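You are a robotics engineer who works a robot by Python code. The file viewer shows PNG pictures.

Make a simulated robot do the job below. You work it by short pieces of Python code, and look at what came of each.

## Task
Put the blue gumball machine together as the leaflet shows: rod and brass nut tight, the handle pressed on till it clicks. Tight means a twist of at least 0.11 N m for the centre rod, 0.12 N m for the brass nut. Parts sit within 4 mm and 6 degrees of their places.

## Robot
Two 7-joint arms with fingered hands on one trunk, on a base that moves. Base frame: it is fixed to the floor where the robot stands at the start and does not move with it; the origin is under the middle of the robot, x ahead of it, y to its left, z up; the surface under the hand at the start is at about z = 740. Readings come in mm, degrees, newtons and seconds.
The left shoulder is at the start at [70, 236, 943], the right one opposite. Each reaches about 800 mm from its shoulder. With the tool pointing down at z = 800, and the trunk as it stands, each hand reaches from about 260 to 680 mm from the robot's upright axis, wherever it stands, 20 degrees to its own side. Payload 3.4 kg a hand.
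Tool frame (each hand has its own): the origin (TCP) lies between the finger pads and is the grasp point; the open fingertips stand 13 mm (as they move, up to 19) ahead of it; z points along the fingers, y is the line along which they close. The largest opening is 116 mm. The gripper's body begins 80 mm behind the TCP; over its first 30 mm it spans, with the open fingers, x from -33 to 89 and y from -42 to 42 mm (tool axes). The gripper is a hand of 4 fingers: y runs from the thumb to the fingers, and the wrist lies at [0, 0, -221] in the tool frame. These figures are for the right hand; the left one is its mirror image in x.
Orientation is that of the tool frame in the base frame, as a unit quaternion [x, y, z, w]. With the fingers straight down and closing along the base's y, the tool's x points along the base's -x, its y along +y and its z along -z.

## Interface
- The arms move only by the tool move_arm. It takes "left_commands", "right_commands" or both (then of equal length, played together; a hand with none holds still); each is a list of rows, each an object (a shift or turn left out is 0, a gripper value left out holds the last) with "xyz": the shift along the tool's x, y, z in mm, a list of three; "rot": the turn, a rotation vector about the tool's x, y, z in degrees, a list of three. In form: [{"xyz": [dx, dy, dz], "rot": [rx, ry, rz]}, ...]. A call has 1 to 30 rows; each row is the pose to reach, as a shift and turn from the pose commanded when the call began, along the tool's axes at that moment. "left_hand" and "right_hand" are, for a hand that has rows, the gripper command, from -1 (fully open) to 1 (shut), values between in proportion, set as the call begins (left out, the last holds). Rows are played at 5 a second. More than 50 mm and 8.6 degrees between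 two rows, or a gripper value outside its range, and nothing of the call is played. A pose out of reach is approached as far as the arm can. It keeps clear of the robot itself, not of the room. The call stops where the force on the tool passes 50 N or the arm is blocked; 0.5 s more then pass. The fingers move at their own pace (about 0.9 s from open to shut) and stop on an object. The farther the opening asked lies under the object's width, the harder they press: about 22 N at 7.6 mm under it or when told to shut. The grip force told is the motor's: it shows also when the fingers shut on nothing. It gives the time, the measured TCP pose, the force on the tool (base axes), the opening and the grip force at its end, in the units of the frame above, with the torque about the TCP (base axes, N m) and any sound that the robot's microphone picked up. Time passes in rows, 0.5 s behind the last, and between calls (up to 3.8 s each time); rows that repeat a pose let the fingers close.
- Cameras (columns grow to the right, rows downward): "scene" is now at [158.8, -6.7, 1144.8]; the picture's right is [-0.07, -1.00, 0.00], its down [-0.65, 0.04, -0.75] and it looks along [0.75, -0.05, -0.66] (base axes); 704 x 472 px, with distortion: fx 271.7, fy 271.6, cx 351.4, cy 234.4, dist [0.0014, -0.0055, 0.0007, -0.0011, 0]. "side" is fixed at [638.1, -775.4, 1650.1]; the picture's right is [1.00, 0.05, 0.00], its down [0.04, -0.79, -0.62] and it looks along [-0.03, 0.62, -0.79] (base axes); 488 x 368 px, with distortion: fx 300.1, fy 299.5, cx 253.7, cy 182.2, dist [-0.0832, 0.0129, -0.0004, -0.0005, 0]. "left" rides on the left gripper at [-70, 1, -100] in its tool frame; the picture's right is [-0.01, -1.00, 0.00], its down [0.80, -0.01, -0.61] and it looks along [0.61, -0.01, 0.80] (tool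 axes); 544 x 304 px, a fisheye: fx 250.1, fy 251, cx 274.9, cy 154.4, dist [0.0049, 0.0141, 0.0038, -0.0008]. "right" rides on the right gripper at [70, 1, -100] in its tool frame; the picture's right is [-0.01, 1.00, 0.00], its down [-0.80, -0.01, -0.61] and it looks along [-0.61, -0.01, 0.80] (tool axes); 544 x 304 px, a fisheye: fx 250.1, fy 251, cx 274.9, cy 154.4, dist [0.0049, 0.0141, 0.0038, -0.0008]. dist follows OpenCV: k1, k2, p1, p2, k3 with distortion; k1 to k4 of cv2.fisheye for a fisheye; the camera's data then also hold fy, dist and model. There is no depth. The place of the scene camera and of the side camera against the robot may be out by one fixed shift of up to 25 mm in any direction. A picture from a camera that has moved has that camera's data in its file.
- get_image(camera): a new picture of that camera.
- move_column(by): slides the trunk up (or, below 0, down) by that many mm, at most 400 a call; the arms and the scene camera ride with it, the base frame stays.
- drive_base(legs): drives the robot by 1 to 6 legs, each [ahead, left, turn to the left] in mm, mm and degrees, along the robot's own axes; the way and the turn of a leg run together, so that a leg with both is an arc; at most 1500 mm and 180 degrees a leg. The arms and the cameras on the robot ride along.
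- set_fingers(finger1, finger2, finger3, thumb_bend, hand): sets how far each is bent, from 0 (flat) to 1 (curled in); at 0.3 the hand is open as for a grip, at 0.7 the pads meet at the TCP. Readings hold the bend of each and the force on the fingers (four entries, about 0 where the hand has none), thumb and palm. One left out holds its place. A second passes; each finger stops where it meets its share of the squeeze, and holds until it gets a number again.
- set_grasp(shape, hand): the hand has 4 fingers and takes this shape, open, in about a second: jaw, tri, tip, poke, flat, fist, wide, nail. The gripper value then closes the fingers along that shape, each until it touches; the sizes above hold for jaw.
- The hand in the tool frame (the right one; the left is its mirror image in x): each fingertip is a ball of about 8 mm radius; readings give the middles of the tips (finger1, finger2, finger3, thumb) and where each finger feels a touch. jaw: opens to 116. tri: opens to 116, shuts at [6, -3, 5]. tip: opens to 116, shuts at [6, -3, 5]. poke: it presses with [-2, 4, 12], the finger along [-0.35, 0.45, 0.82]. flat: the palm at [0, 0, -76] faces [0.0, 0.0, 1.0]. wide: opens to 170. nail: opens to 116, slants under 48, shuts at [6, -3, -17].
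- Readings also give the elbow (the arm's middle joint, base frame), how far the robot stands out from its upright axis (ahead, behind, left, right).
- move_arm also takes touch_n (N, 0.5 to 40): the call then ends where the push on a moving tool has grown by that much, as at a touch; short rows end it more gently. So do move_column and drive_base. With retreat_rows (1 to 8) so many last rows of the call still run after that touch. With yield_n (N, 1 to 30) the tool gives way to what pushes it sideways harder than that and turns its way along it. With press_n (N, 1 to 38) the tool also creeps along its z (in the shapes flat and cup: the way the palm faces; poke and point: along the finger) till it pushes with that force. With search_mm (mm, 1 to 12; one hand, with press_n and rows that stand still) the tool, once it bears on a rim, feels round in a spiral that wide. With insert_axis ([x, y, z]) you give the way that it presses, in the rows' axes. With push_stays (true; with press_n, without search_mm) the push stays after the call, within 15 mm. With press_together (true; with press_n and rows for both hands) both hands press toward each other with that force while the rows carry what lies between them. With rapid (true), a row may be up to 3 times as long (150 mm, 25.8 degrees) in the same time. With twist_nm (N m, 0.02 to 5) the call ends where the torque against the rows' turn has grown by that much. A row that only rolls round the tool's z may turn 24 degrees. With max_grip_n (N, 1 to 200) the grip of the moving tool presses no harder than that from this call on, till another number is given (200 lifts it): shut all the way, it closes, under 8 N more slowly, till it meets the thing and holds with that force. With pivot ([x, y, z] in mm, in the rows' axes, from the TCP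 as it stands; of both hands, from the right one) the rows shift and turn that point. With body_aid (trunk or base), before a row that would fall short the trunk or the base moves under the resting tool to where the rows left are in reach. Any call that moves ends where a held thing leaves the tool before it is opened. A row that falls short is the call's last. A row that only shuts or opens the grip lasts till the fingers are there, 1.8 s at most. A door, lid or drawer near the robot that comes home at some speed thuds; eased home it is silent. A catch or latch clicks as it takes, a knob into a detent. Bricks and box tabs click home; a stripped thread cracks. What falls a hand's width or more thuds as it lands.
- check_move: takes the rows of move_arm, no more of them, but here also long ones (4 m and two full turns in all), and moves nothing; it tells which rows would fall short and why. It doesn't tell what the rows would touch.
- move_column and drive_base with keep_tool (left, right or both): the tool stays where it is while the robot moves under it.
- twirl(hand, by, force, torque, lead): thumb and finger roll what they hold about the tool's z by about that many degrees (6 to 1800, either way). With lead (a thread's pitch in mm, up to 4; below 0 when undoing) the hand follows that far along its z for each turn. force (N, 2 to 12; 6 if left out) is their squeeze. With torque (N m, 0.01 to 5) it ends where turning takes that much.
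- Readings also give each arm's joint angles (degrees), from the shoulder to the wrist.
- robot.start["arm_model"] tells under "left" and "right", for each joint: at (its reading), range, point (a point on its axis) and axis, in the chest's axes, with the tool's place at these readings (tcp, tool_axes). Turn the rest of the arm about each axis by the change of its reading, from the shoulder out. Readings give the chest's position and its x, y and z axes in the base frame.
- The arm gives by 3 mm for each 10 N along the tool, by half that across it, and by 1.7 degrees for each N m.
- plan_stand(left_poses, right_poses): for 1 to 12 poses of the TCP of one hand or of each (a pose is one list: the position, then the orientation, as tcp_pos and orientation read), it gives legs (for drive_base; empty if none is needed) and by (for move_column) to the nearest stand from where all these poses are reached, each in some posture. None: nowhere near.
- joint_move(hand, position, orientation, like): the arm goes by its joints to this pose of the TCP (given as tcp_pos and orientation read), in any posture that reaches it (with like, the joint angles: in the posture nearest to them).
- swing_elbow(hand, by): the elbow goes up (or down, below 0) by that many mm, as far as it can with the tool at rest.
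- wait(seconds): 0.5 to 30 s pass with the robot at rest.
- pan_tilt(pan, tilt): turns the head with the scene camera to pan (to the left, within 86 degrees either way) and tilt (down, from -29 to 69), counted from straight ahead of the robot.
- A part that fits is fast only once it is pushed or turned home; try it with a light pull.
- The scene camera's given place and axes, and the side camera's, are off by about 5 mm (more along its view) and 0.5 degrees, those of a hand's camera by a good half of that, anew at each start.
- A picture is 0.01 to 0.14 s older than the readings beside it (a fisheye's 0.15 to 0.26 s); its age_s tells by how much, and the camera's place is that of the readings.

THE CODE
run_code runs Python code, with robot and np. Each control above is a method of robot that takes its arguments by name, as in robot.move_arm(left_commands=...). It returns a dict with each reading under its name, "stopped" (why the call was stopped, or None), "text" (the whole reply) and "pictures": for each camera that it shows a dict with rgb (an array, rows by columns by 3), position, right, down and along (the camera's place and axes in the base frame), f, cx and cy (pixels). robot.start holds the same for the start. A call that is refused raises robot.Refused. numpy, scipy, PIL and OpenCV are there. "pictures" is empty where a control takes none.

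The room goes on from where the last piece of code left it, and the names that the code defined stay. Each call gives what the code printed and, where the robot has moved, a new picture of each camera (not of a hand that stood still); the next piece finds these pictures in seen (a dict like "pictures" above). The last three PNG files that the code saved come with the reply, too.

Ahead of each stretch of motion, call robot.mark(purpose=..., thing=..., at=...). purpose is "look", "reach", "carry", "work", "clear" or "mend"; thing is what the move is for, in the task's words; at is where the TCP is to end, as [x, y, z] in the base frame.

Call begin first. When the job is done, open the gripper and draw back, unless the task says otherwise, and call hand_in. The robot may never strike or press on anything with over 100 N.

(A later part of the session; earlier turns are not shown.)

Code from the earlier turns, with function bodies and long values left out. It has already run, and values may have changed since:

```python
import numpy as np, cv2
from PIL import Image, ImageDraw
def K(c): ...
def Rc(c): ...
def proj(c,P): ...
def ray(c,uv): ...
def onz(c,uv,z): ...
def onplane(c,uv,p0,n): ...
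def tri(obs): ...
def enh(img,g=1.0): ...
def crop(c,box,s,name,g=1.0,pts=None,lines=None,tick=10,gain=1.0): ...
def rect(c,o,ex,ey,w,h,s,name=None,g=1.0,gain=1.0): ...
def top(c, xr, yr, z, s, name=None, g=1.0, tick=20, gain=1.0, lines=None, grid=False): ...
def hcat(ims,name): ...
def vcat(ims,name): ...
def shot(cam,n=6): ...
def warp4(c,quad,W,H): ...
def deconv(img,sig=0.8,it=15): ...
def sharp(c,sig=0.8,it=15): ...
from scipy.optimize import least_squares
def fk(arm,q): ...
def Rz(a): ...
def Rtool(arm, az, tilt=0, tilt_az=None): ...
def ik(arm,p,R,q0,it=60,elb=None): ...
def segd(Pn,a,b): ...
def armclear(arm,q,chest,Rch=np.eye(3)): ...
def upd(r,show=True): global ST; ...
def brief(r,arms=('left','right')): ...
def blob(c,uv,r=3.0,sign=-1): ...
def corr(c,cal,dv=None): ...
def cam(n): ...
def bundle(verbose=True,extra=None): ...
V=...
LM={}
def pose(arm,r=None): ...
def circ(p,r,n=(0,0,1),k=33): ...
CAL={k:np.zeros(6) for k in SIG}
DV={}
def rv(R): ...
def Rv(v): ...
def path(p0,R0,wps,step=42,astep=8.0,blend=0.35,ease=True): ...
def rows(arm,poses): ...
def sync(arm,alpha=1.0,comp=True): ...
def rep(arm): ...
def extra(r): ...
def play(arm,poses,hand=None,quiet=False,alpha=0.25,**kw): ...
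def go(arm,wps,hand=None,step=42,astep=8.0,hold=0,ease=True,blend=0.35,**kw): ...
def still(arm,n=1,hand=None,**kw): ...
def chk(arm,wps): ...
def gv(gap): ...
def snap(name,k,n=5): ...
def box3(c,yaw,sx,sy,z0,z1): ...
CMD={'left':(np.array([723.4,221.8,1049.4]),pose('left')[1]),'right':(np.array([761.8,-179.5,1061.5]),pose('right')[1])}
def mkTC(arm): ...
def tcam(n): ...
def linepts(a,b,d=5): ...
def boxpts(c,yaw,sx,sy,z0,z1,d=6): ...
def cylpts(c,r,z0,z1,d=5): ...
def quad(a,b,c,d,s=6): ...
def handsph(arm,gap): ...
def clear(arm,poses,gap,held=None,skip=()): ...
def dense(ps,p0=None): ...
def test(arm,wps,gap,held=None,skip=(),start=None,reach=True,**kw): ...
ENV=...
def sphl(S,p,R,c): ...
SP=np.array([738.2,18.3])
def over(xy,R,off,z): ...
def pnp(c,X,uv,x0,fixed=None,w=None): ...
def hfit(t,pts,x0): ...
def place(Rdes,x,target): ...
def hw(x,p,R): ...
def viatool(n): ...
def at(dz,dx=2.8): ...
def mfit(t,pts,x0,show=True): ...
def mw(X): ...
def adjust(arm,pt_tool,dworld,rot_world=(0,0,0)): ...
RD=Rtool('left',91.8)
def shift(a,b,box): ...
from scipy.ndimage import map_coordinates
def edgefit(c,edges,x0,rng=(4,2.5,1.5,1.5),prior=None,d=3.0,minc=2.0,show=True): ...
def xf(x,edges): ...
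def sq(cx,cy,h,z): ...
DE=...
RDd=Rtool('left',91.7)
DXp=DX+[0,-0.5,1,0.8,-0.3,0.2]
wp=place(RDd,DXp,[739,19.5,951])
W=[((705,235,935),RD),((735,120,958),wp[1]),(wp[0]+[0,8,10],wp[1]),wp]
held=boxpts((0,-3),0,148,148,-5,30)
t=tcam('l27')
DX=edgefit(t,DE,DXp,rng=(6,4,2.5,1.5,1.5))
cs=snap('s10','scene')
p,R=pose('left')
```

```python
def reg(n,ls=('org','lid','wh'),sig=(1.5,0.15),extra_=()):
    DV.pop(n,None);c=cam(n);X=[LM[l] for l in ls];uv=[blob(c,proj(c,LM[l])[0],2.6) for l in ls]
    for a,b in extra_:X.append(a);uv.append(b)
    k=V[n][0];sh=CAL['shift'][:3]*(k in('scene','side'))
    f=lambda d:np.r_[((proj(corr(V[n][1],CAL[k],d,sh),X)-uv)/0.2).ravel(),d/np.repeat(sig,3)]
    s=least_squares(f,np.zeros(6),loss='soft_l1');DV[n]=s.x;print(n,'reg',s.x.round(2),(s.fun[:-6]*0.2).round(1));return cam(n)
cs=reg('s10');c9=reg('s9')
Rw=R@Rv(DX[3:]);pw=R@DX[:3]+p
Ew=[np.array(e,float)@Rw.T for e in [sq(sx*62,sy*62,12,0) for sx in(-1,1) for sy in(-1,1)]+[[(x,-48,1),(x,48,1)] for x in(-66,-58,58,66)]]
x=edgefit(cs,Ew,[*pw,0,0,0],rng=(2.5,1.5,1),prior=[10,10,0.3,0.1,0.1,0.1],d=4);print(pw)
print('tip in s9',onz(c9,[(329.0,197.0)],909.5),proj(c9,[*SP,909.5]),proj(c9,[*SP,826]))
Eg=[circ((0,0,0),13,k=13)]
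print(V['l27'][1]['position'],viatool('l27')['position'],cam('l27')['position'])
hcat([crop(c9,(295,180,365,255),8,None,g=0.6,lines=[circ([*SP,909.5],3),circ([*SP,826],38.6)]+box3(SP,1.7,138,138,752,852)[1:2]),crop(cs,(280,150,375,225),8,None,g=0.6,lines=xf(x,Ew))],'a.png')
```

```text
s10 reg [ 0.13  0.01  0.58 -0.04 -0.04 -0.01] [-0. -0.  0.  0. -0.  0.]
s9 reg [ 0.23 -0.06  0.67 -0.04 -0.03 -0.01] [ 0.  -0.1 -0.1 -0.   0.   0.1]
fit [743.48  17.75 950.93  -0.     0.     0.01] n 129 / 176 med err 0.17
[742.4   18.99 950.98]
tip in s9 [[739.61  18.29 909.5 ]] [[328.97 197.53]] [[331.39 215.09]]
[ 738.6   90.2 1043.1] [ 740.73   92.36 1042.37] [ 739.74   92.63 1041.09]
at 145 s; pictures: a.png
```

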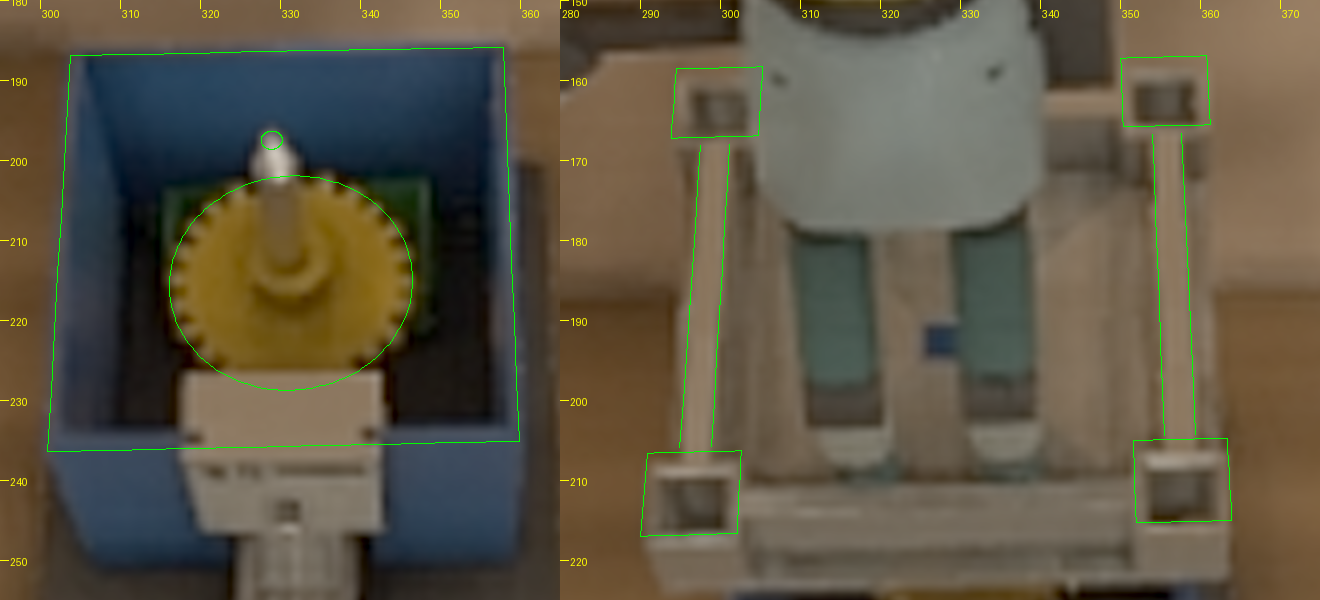

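```python
pt=DX[:3]+Rv(DX[3:])@[0,0,26]
w=adjust('left',pt,[-2.2,0.2,-2],[0.3,-0.5,-0.1])
play('left',[w]+path(*w,[(w[0]-[0,0,21],w[1])],step=4,ease=False)+[(w[0]-[0,0,21],w[1])],touch_n=4)
c=snap('l28','left');t=tcam('l28');DX=edgefit(t,DE,DX)
crop(t,(240,100,320,170),10,'a.png',g=0.6,tick=10,lines=xf(DX,[sq(0,0,6.35,21.3)]))
```

```text
left t 146.6 tcp [733.   17.4 921.5] err [ 0.5 -1.3 -2.1] rot [0.2 0.1 0.3] F [0.1, 0.0, -5.5] T [-0.02, 0.02, 0.0] gap 84.5 grip 18.9 ff [9.9, 8.6, 4.3, 0.1, 14.9, 0.0]
    j [68, 25, -83, 93, 73, -89, -111] elbow [593, 286, 1165] chest z 1256.3 tips [[-19.0, 45.3, 5.8], [19.0, 44.8, 6.1], [19.4, -54.2, 7.1], [-19.3, -55.0, 5.3]]
  > left_touch: [[-19.1, 53.7, -3.8], [17.6, 54.4, -3.2], [19.7, -61.9, -2.2], [-17.9, -62.3, -5.2]]
  > left joints allow a turn about the tool's z of: [60.0, -300.0]
fit [-0.63 -3.63 -5.17  2.18 -0.7   0.67] n 229 / 252 med err 0.29
at 147 s; pictures: scene, left, side, a.png
```

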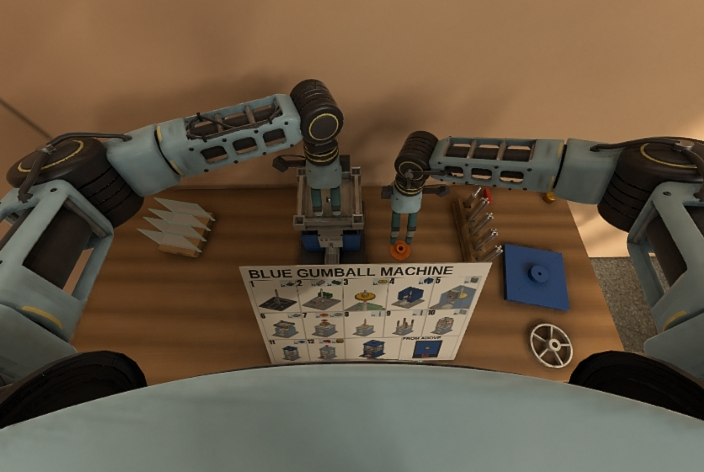

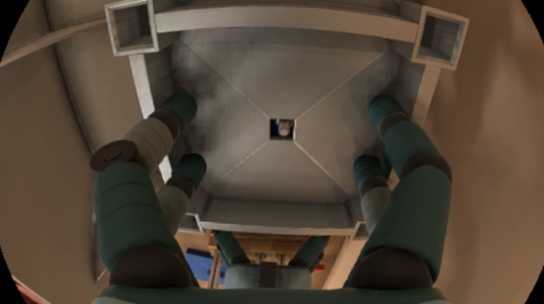

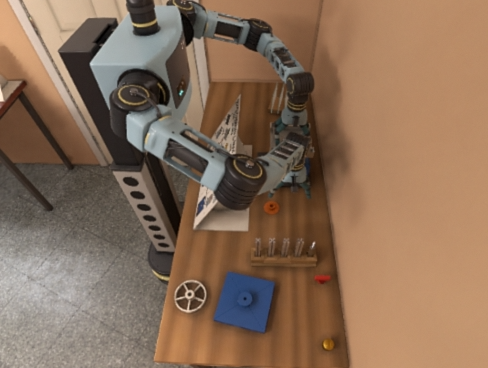

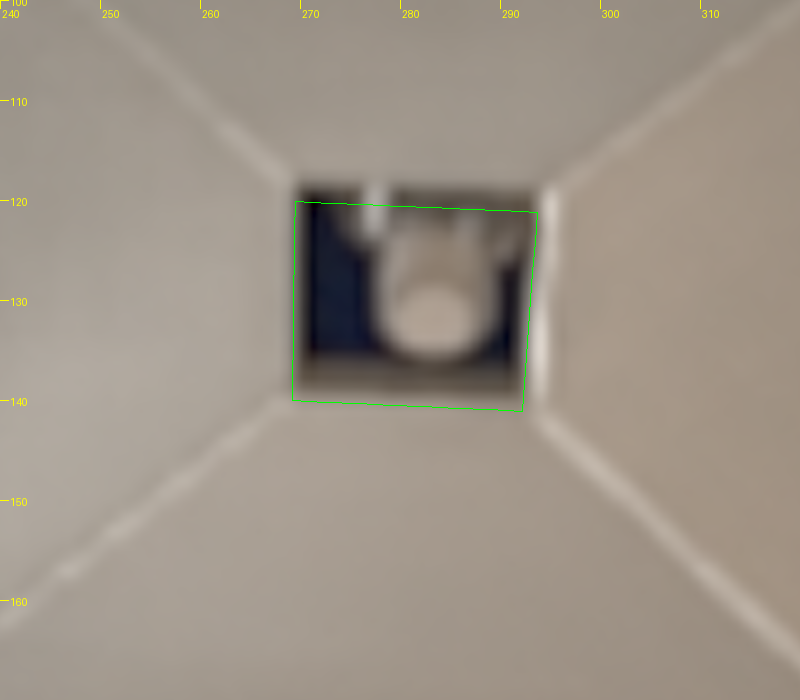

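```python
p,R=CMD['left'];p=p+[1.0,0.4,0]
play('left',[(p,R)]+path(p,R,[(p-[0,0,56],R)],step=4.5,ease=False),touch_n=8)
c=snap('l29','left');t=tcam('l29');DX=edgefit(t,DE,DX)
p,R=pose('left');print('top centre',R@DX[:3]+p,'tilt',rv(R@Rv(DX[3:])@RDd.T))
cr=snap('r34','right')
```

```text
left t 149.9 tcp [735.3  17.9 876.2] err [ 1.8 -1.2  8.6] rot [0.1 0.1 0.1] F [0.8, -0.1, -2.0] T [-0.04, 0.07, -0.05] gap 84.1 grip 14.1 ff [7.0, 7.4, 7.0, 0.0, 6.7, 0.1]
    j [64, 24, -86, 88, 69, -84, -113] elbow [589, 283, 1145] chest z 1256.2 tips [[-19.1, 45.7, 6.6], [18.6, 46.3, 7.0], [19.4, -54.2, 7.1], [-19.8, -53.8, 5.8]]
STOPPED: stopped in row 14 (left hand): the force on the tool changed by as much as was asked; the commanded pose now lies on the row's line, as far along as the tool got
  > left_touch: [[-18.4, 55.0, -3.4], [17.6, 55.4, -1.7], [18.9, -61.2, -0.9], [-21.1, -60.7, -8.1]]
  > left joints allow a turn about the tool's z of: [60.0, -320.0]
fit [-0.68 -2.44 -4.36  2.41 -0.06  0.86] n 227 / 252 med err 0.31
top centre [737.89  18.72 880.45] tilt [-0.39  0.01 -0.12]
at 150 s; pictures: scene, left, side
```

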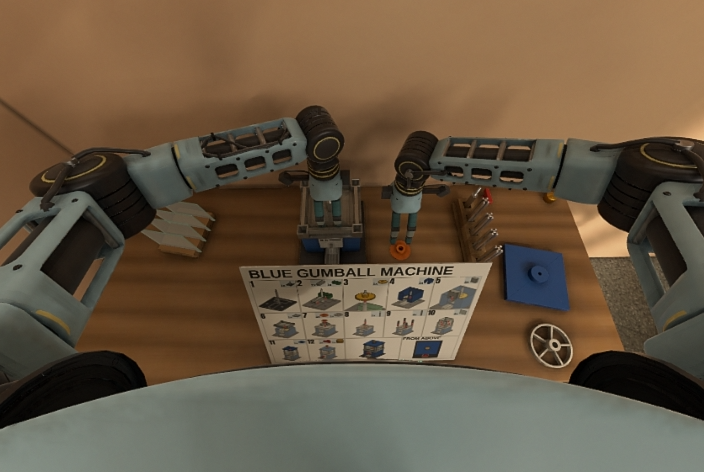

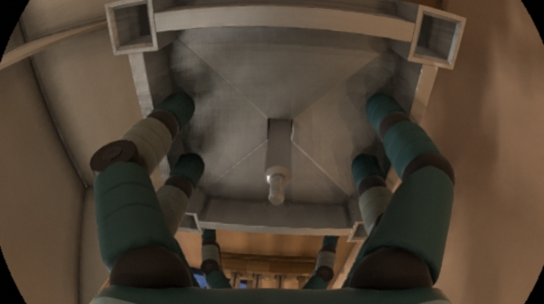

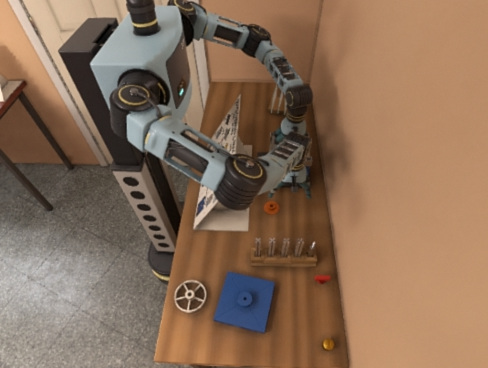

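```python
c0=cam('s0');dcn=np.array([526.8,280.7,0])
E=[dcn+np.array(e,float)@Rz(1.9).T for e in [sq(0,0,74,772.5),sq(0,0,74,747.5),sq(0,0,65,738.5)]]
c22=cam('l4')
hcat([crop(sharp(c0,0.6,4),(120,280,235,325),9,None,g=0.6,lines=E),crop(sharp(cam('d'),0.8,6),(232,118,262,142),17,None,g=0.6,lines=E)],'a.png')
cs=reg(snap('s11','scene') and 's11')
E2=[np.array([*SP,0])+np.array(e,float)@Rz(1.7).T for e in [sq(0,0,74,880.4),sq(0,0,74,855.4),sq(0,0,69,852)]]
crop(sharp(cs),(290,170,372,260),9,'b.png',g=0.6,lines=E2)
```

```text
s11 reg [ 0.14 -0.06  0.5  -0.04 -0.03 -0.  ] [-0. -0.  0.  0.  0.  0.]
at 150 s; pictures: a.png, b.png
```

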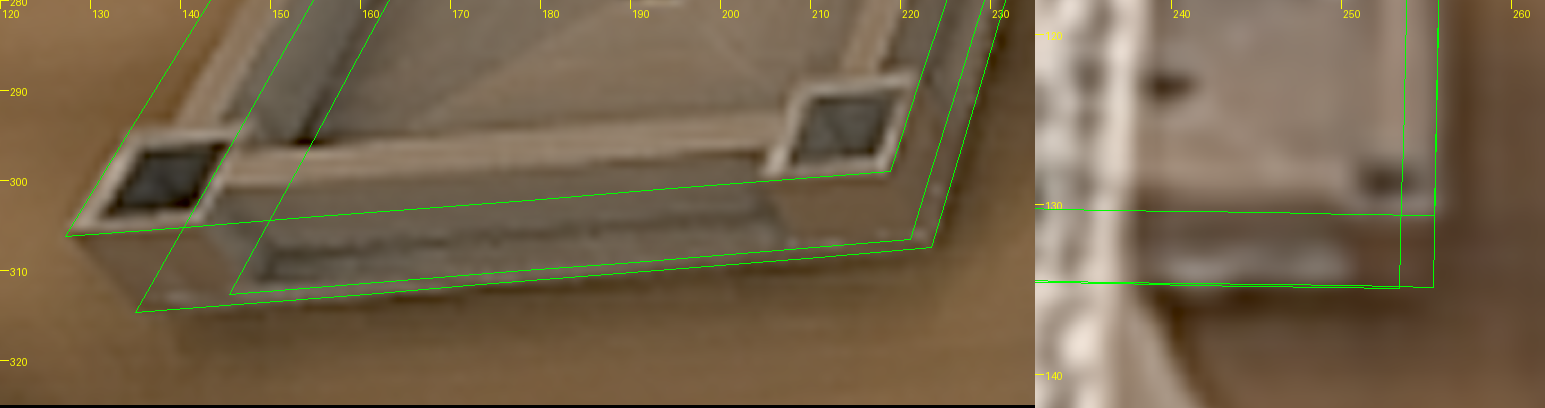

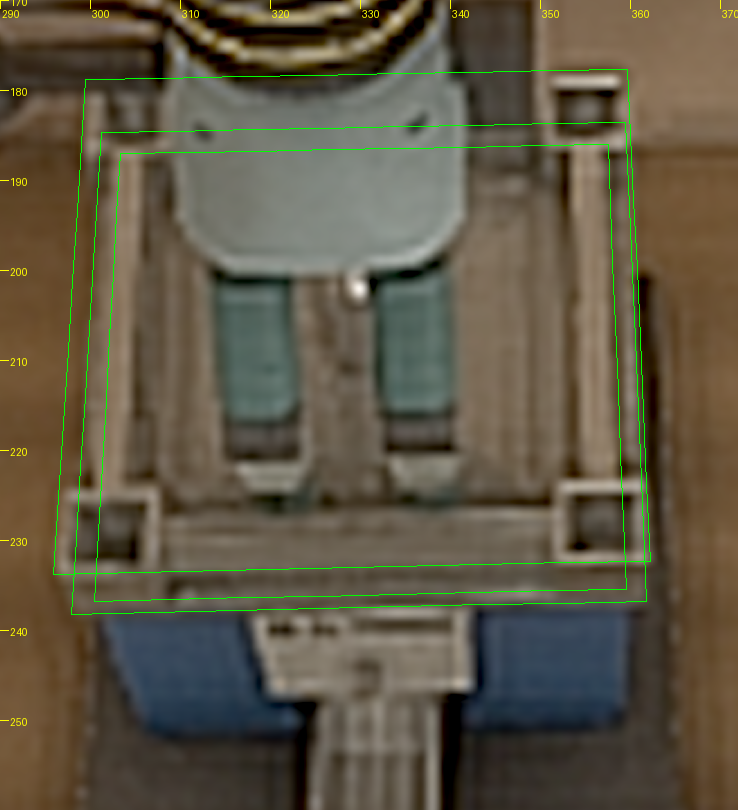

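```python
p,R=CMD['left']
go('left',[(p-[0,0,9],R)],step=2,ease=False,touch_n=16)
c=snap('l30','left');t=tcam('l30');DX=edgefit(t,DE,DX)
p,R=pose('left');print('top centre',R@DX[:3]+p,'tilt',rv(R@Rv(DX[3:])@RDd.T))
hcat([crop(cam(n),(230,90,330,220),6,None,g=0.6) for n in('l29','l30')],'a.png')
```

```text
left t 151.6 tcp [736.8  19.4 875.7] err [1.5 1.5 8.5] rot [ 0.  -0.3  0.1] F [1.2, -0.1, -4.2] T [0.0, -0.08, 0.02] gap 84.0 grip 12.2 ff [6.2, 6.1, 8.4, 0.0, 3.9, 0.1]
    j [64, 24, -86, 88, 69, -84, -113] elbow [589, 283, 1145] chest z 1256.1 tips [[-19.7, 47.3, 6.5], [19.4, 47.2, 5.2], [19.1, -53.1, 7.2], [-19.5, -52.3, 5.6]]
STOPPED: stopped in row 5 (left hand): the force on the tool changed by as much as was asked; the commanded pose now lies on the row's line, as far along as the tool got
  > left_touch: [[-18.8, 55.7, -2.8], [18.2, 55.8, -3.1], [18.9, -59.4, -5.7], [-19.1, -59.8, -8.7]]
  > left joints allow a turn about the tool's z of: [60.0, -320.0]
fit [-0.74 -2.52 -4.74  2.32  0.01  0.85] n 228 / 252 med err 0.31
top centre [739.46  20.29 880.34] tilt [-0.46 -0.22 -0.03]
at 152 s; pictures: scene, side, a.png
```

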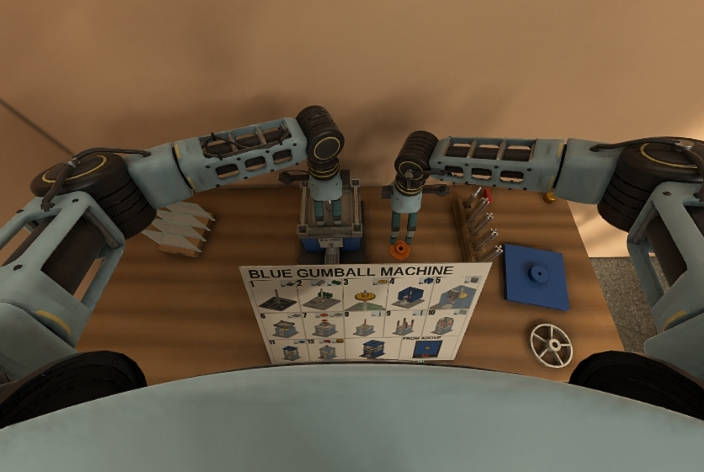

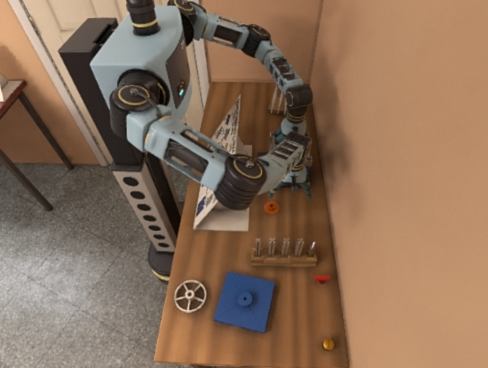

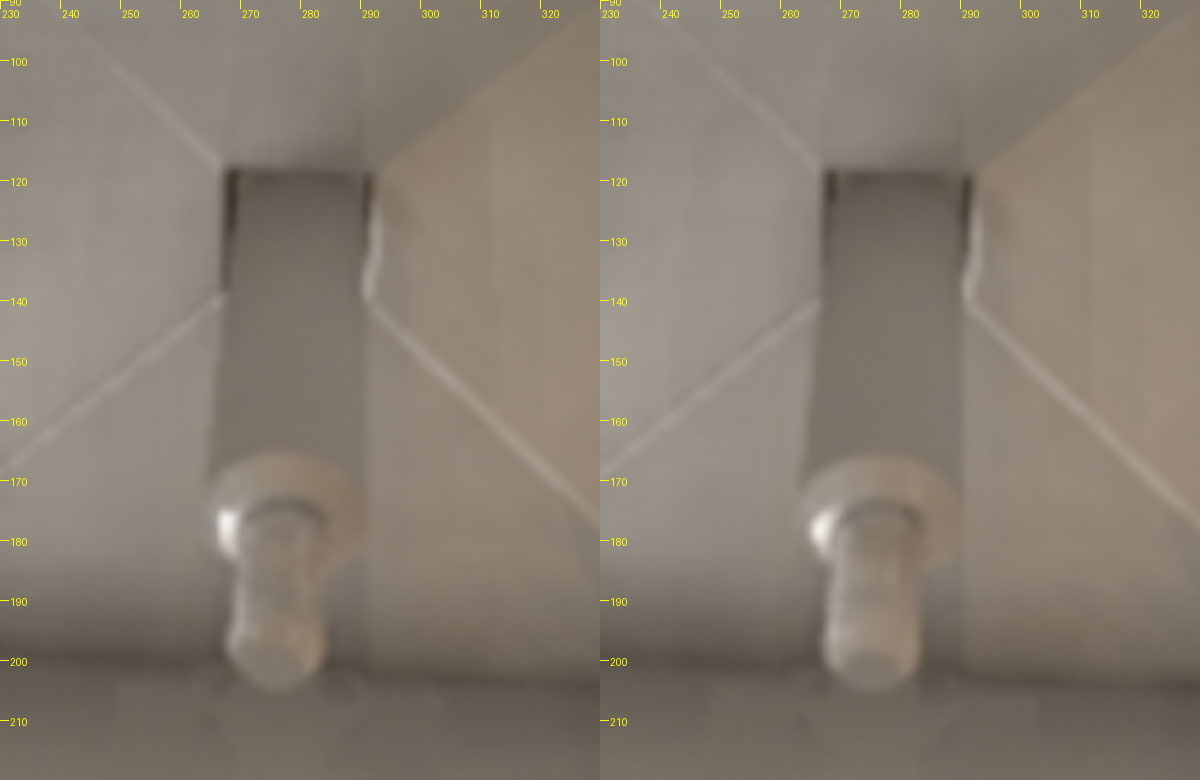

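```python
ax=DX[:3]+Rv(DX[3:])@[0,0,21]
q=onplane(t,[(275.3,202.3)],ax,[1,0,0])[0];print('tip above deck top',DX[2]-q[2])
robot.mark(purpose='clear',thing='deck',at=[740,235,1000])
p,R=CMD['left']
still('left',2,hand=gv(60),quiet=True)
go('left',[(p+[0,0,70],RD)],step=30,hold=2,quiet=True)
c=snap('l31','left');t=tcam('l31')
Ed=[sq(sx*62,sy*62,12,0) for sx in(-1,1) for sy in(-1,1)]+[[(x,-48,1),(x,48,1)] for x in(-66,-58,58,66)]+[[(-48,y,1),(48,y,1)] for y in(-66,-58,58,66)]
x=edgefit(t,Ed,[-1,-2.5,67,0,0,0],rng=(6,4,2.5,1.5,1.5));p,R=pose('left');print('deck top',R@x[:3]+p,'tilt',rv(R@Rv(x[3:])@RDd.T))
crop(t,(130,0,430,200),4.5,'a.png',g=0.7,lines=xf(x,Ed))
go('left',[((740,120,985),RD),((740,235,1000),RD)],hand=-1,hold=1)
```

```text
tip above deck top 29.493829545563848
  > left_mean force: [-0.06, 0.2, -0.96]
  > right_mean force: [0.05, -0.07, 0.09]
  > left joints allow a turn about the tool's z of: [60.0, -320.0]
  > left_mean force: [-0.61, 0.25, 0.16]
  > right_mean force: [-0.22, -0.12, -0.07]
  > left joints allow a turn about the tool's z of: [60.0, -300.0]
fit [-1.21 -2.79 64.68  0.01  0.08  0.19] n 267 / 384 med err 0.22
deck top [739.35  21.42 881.02] tilt [-0.24 -0.01 -0.11]
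left t 155.9 tcp [ 738.2  235.6 1000.5] err [-1.8  0.6  0.5] rot [-0.1 -0.1 -0. ] F [-0.5, -0.3, 0.9] T [0.01, 0.01, 0.01] gap 115.9 grip 0.1 ff [0.0, 0.0, 0.0, 0.0, 0.0, 0.0]
    j [71, 62, -74, 108, 82, -92, -134] elbow [496, 427, 1216] chest z 1255.4 tips [[-19.4, 65.8, 5.1], [19.1, 66.3, 5.2], [18.5, -65.6, 4.6], [-17.7, -66.3, 4.7]]
  > left joints allow a turn about the tool's z of: [30.0, -310.0]
at 156 s; pictures: scene, left, side, a.png
```

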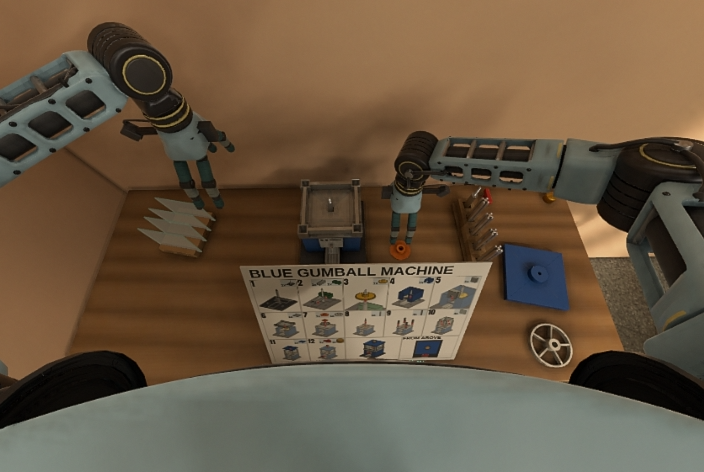

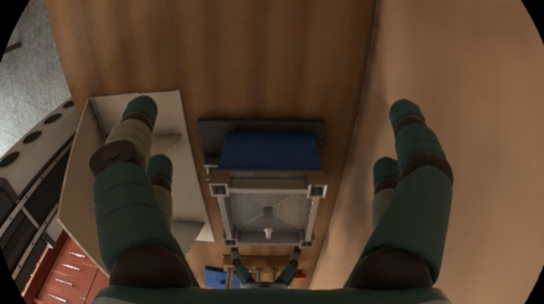

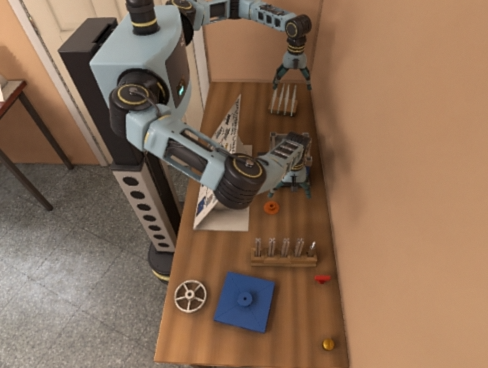

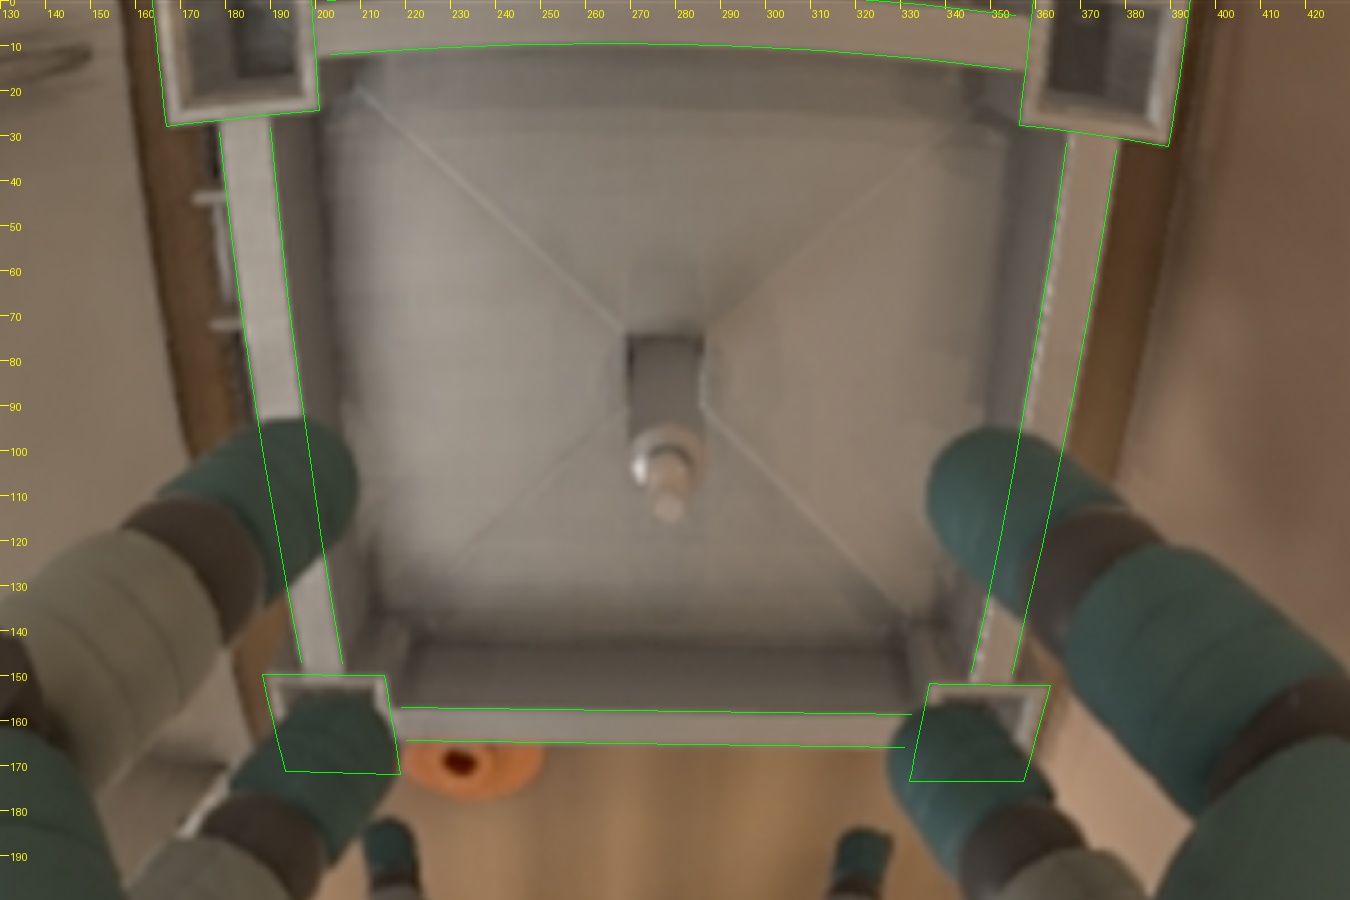

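```python
del ENV['deck']
ENV['housing']=boxpts(SP,1.7,148,148,752,880)
ENV['housing']=ENV['housing'][(np.abs((ENV['housing']-[*SP,0])@Rz(1.7))[:,:2].max(1)>57)]
RW=Rtool('right',-92);print(LM['wh'])
pw=over(LM['wh'][:2],RW,(19,0),795)
W=[((730,-215,905),RW),((690,-360,925),RW),((560,-480,880),RW),(pw+[10,0,25],RW),(pw,RW)]
test('right',W+[(pw-[0,0,33],RW)],50)
```

```text
[ 439.23 -503.21  761.46]
clearance 35 rows {'lid': (31, 34, [19.0, -49.0, -22.0]), 'post1': (37, 15, [-19.0, -33.0, 5.0]), 'post2': (31, 17, [-19.0, -33.0, 5.0]), 'post3': (33, 16, [-19.0, 33.0, 5.0]), 'right': (-52, 5, [0.0, 0.0, -221.0])}
shoulder-wrist 313 442
every row is in reach
right
at 156 s; pictures: scene, side
```

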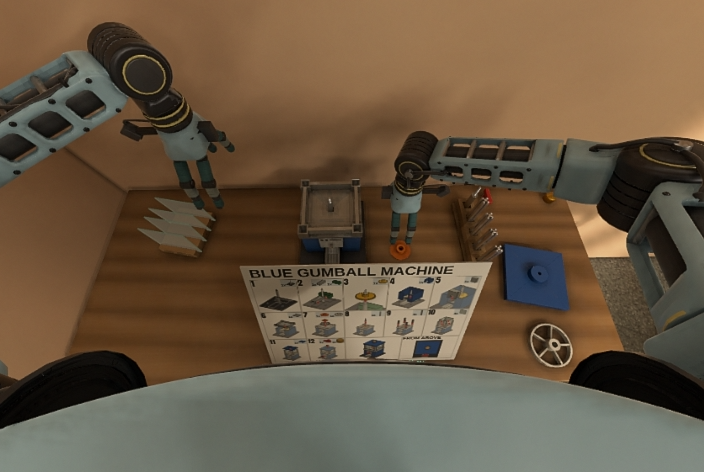

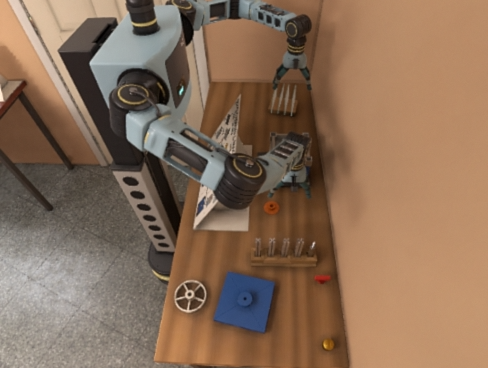

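```python
import inspect
ENV.pop('right',None)
print(ENV.keys())
print(W, pw)
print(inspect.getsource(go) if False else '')
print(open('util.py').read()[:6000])
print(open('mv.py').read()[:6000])
```

```text
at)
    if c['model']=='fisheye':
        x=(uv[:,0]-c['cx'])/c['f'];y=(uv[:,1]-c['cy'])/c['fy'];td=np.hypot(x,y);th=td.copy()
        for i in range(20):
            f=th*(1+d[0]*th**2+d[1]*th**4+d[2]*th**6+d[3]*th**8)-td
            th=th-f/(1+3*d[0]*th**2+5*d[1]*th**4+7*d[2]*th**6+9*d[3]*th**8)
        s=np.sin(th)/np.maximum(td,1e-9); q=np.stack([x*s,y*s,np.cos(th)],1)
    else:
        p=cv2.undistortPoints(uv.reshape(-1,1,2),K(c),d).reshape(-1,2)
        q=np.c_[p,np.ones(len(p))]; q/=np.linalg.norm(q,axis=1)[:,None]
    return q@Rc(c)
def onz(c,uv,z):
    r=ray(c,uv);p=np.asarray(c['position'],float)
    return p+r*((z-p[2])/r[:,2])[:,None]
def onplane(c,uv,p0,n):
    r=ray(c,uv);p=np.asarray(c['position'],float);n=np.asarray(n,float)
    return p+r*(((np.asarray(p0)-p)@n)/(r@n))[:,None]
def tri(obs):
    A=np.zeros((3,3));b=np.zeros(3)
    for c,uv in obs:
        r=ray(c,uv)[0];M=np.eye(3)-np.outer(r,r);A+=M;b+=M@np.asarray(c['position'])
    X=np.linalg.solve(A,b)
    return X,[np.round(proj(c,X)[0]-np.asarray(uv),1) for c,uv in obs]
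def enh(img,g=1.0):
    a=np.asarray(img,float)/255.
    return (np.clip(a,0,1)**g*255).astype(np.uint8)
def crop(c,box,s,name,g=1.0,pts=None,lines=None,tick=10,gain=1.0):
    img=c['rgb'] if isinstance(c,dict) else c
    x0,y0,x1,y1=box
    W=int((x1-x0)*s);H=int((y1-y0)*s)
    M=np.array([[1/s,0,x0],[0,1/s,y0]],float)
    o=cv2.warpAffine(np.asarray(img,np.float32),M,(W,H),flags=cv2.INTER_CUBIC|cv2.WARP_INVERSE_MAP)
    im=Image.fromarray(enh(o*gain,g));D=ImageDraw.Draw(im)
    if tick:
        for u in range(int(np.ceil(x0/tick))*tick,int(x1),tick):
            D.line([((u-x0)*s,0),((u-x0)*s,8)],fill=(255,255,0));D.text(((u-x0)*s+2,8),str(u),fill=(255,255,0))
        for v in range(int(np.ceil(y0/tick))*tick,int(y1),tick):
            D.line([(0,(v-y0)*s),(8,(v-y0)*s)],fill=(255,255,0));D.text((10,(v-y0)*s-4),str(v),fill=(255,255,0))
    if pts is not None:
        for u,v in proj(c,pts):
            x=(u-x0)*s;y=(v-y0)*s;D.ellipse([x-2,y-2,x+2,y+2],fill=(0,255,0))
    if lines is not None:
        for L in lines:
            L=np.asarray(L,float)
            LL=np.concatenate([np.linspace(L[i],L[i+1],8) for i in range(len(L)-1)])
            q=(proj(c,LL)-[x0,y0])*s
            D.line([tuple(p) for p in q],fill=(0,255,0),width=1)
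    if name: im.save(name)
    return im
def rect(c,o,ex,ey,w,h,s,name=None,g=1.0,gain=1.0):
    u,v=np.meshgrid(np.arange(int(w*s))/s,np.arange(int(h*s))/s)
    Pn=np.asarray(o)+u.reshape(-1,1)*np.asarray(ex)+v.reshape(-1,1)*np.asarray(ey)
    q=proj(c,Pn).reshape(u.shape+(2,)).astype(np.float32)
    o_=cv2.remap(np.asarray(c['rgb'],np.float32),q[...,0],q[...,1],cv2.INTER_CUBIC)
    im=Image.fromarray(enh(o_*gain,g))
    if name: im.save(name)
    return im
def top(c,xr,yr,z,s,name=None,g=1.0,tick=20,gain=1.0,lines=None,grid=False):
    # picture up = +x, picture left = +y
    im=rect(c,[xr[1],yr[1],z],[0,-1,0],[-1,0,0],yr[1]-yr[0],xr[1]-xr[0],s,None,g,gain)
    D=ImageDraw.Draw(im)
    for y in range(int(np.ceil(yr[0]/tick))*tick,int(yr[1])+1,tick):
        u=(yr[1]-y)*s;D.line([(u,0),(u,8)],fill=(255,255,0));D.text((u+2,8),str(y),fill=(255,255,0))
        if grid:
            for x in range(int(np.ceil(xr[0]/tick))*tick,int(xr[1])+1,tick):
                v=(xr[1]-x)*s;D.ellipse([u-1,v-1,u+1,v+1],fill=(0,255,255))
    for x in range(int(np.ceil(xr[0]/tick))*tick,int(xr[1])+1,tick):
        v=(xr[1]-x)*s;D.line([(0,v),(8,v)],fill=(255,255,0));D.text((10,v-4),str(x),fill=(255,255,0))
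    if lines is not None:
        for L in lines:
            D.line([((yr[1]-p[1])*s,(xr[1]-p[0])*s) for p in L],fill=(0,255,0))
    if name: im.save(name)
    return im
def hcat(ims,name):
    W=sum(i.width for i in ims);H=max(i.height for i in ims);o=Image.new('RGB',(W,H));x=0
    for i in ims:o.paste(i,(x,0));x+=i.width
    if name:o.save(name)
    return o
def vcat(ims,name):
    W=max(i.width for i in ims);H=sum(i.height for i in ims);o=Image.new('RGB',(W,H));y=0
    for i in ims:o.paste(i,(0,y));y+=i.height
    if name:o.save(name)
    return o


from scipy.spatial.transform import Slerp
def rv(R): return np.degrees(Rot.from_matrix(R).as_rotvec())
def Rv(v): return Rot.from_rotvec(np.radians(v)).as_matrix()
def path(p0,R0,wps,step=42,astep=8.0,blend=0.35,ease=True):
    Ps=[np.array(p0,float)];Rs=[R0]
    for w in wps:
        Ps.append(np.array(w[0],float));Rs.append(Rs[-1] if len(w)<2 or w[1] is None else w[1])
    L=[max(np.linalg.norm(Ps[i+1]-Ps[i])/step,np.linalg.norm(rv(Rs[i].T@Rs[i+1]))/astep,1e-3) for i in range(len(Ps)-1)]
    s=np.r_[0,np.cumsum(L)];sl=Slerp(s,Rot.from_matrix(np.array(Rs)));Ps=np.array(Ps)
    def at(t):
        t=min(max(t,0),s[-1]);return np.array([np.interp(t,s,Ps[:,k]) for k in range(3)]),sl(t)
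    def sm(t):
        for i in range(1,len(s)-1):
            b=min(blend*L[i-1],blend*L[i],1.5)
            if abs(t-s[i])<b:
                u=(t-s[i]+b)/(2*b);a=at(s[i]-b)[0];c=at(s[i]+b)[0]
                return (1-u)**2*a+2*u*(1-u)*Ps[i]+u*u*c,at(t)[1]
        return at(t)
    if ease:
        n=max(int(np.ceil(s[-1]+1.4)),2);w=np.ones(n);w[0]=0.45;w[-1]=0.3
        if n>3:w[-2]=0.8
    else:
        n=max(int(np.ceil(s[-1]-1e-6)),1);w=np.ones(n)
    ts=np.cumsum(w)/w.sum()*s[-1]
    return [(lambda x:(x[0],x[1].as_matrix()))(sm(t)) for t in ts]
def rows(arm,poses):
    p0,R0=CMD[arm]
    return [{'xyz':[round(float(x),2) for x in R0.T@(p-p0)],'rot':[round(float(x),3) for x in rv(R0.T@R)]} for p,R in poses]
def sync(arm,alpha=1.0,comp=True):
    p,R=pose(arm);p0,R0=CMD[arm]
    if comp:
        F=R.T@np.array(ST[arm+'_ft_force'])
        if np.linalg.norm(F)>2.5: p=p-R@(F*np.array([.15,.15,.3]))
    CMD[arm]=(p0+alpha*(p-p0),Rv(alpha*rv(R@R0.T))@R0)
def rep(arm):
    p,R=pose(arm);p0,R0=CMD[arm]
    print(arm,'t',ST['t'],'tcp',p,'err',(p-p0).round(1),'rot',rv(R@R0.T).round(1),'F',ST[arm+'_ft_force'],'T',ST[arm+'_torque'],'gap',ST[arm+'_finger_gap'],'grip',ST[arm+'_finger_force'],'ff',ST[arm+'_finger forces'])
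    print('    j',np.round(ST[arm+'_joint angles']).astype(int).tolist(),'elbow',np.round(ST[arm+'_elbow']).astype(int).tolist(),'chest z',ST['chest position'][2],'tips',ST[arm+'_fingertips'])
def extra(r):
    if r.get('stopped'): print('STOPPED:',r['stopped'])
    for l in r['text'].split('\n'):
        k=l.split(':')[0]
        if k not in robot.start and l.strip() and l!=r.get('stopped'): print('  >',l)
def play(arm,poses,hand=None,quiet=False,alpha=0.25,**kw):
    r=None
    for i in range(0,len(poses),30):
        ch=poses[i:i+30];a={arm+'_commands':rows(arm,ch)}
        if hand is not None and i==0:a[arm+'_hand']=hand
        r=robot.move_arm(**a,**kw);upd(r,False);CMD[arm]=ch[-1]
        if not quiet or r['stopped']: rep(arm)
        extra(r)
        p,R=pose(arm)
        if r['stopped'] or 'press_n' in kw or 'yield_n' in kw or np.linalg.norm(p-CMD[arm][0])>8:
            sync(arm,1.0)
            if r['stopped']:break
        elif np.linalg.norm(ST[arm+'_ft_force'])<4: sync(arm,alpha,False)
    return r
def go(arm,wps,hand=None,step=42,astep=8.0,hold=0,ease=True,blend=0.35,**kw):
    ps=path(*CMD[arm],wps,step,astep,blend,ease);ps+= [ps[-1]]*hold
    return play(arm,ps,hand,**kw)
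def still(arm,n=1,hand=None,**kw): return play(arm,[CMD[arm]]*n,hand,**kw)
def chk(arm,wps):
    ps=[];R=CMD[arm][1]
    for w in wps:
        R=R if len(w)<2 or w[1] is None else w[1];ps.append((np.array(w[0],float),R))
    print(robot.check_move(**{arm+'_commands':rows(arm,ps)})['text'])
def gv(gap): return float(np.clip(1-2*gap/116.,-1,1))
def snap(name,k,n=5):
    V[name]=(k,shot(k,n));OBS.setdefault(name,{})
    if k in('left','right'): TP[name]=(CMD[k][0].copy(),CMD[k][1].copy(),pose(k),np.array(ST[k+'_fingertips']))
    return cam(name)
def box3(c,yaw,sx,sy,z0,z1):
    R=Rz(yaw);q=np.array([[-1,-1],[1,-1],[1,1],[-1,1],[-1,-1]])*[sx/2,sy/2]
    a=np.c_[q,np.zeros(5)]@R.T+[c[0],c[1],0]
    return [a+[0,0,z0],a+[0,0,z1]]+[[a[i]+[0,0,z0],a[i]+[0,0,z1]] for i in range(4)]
at 156 s; pictures: none, as the robot has not moved
```

```python
import os
c=cam('s0'); 
Image.fromarray(np.uint8(np.clip(c['rgb'],0,255))).resize((1408,944),Image.LANCZOS).save('a.png')
c=cam('s11'); 
Image.fromarray(np.uint8(np.clip(c['rgb'],0,255))).resize((1408,944),Image.LANCZOS).save('b.png')
test('right',W,46)
```

```text
clearance 33 rows {'post1': (37, 15, [-19.0, -31.0, 5.0]), 'post2': (31, 17, [-19.0, -31.0, 5.0]), 'post3': (33, 16, [-19.0, 31.0, 5.0])}
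shoulder-wrist 314 441
every row is in reach
right
at 156 s; pictures: scene, side, a.png, b.png
```

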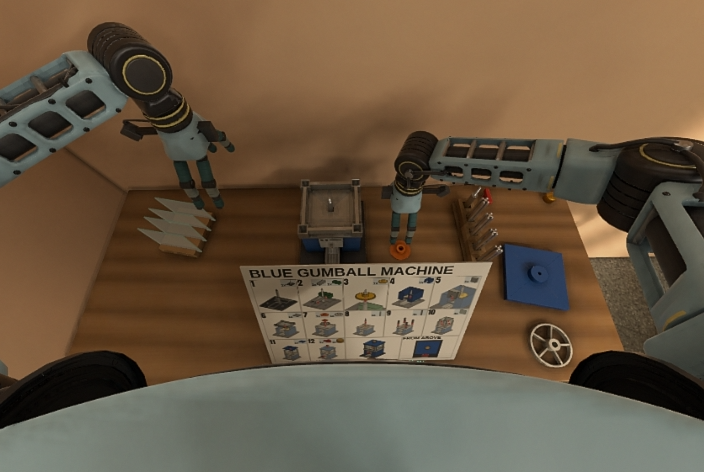

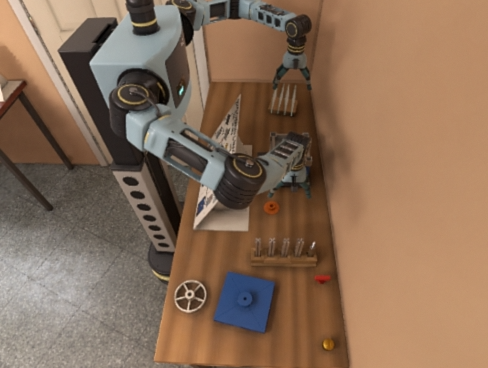

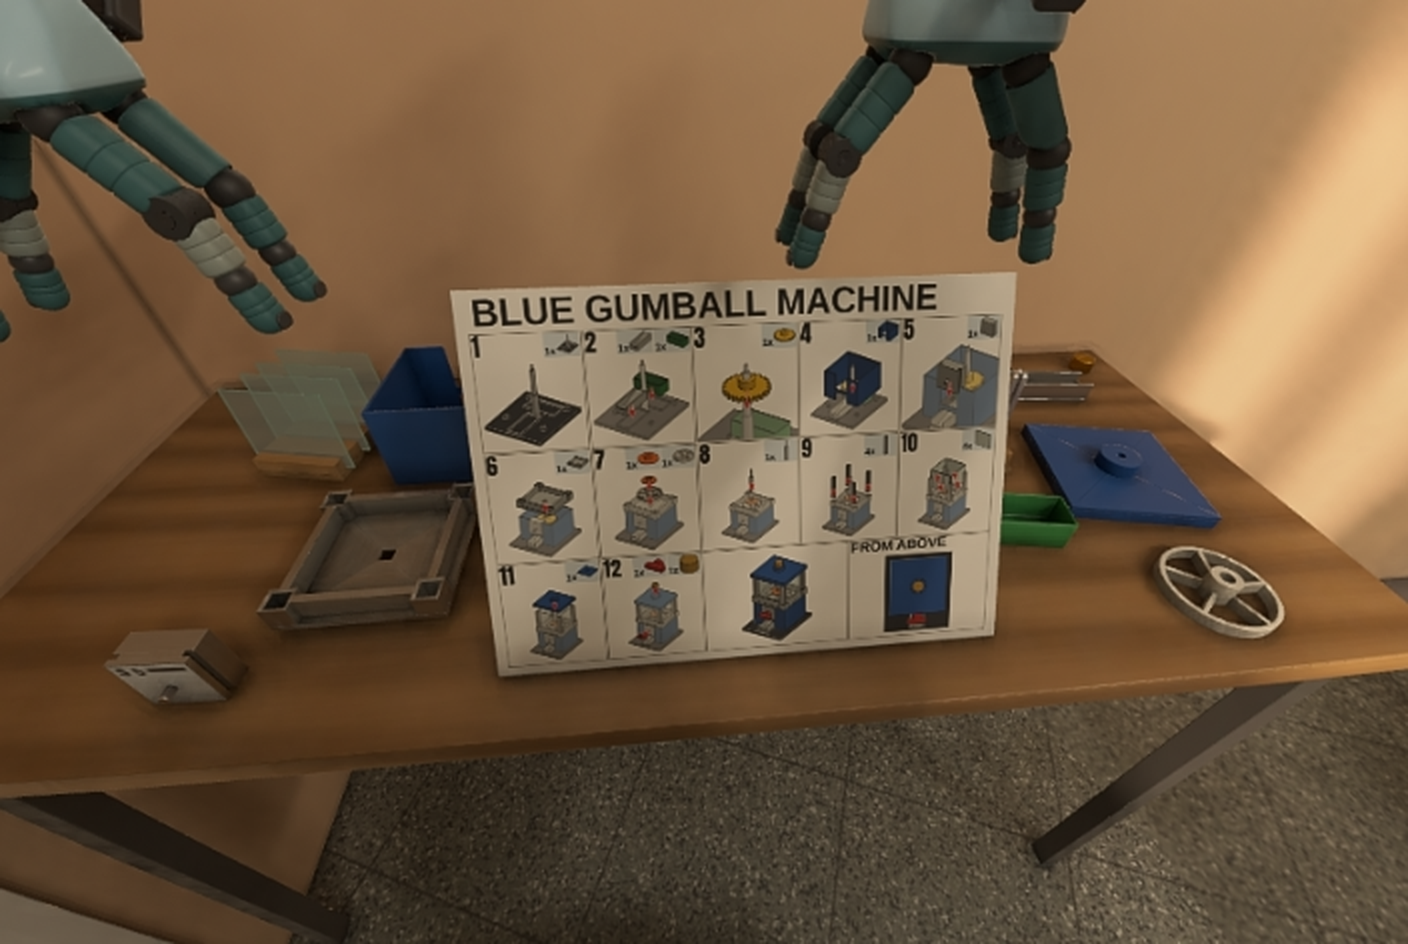

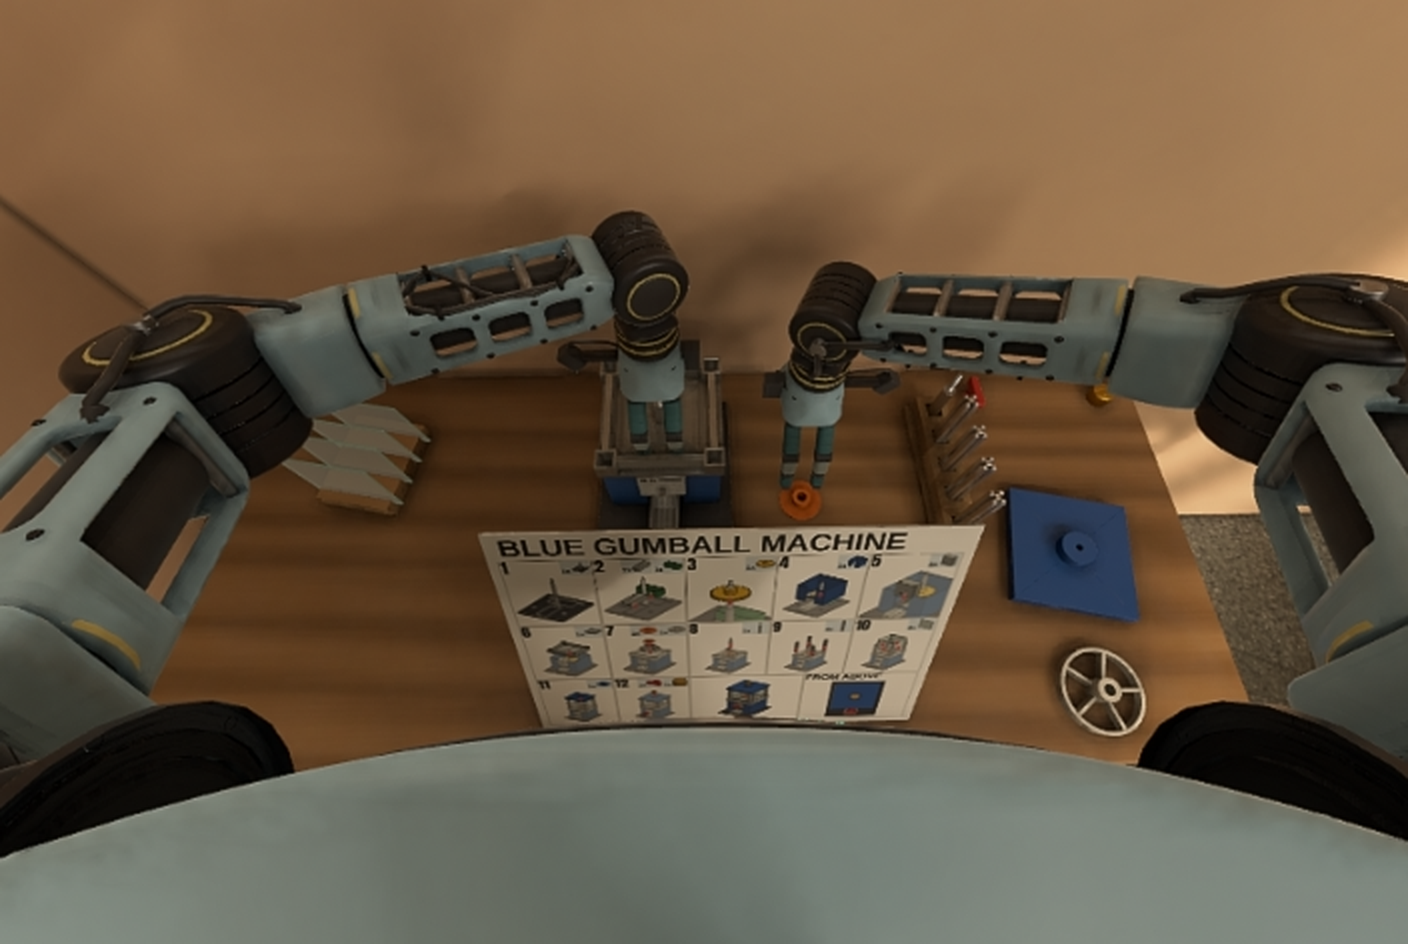

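```python
robot.mark(purpose="reach", thing="white wheel", at=[float(x) for x in over(LM['wh'][:2],RW,(19,0),763)])
r=go('right',W,hand=gv(46),hold=2)
c=snap('r35','right')
wc=LM['wh']
print(wc)
crop(c,(172,60,372,260),5,'a.png',g=0.8,lines=[circ([wc[0],wc[1],762],13),circ([wc[0],wc[1],750.5],48.5)])
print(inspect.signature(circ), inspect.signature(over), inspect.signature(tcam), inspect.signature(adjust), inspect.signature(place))
```

```text
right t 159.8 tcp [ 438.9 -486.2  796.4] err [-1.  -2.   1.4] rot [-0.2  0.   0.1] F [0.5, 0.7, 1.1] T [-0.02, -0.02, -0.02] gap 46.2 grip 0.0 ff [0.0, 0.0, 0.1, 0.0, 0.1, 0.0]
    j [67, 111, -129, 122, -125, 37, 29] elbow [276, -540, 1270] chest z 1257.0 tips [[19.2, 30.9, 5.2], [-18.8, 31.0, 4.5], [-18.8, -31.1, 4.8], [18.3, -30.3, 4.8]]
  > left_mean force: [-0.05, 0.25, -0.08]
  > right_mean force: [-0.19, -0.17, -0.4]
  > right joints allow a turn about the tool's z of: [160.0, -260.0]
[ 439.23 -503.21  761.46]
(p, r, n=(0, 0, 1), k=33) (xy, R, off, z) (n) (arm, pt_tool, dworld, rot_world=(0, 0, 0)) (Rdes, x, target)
at 160 s; pictures: scene, right, side, a.png
```

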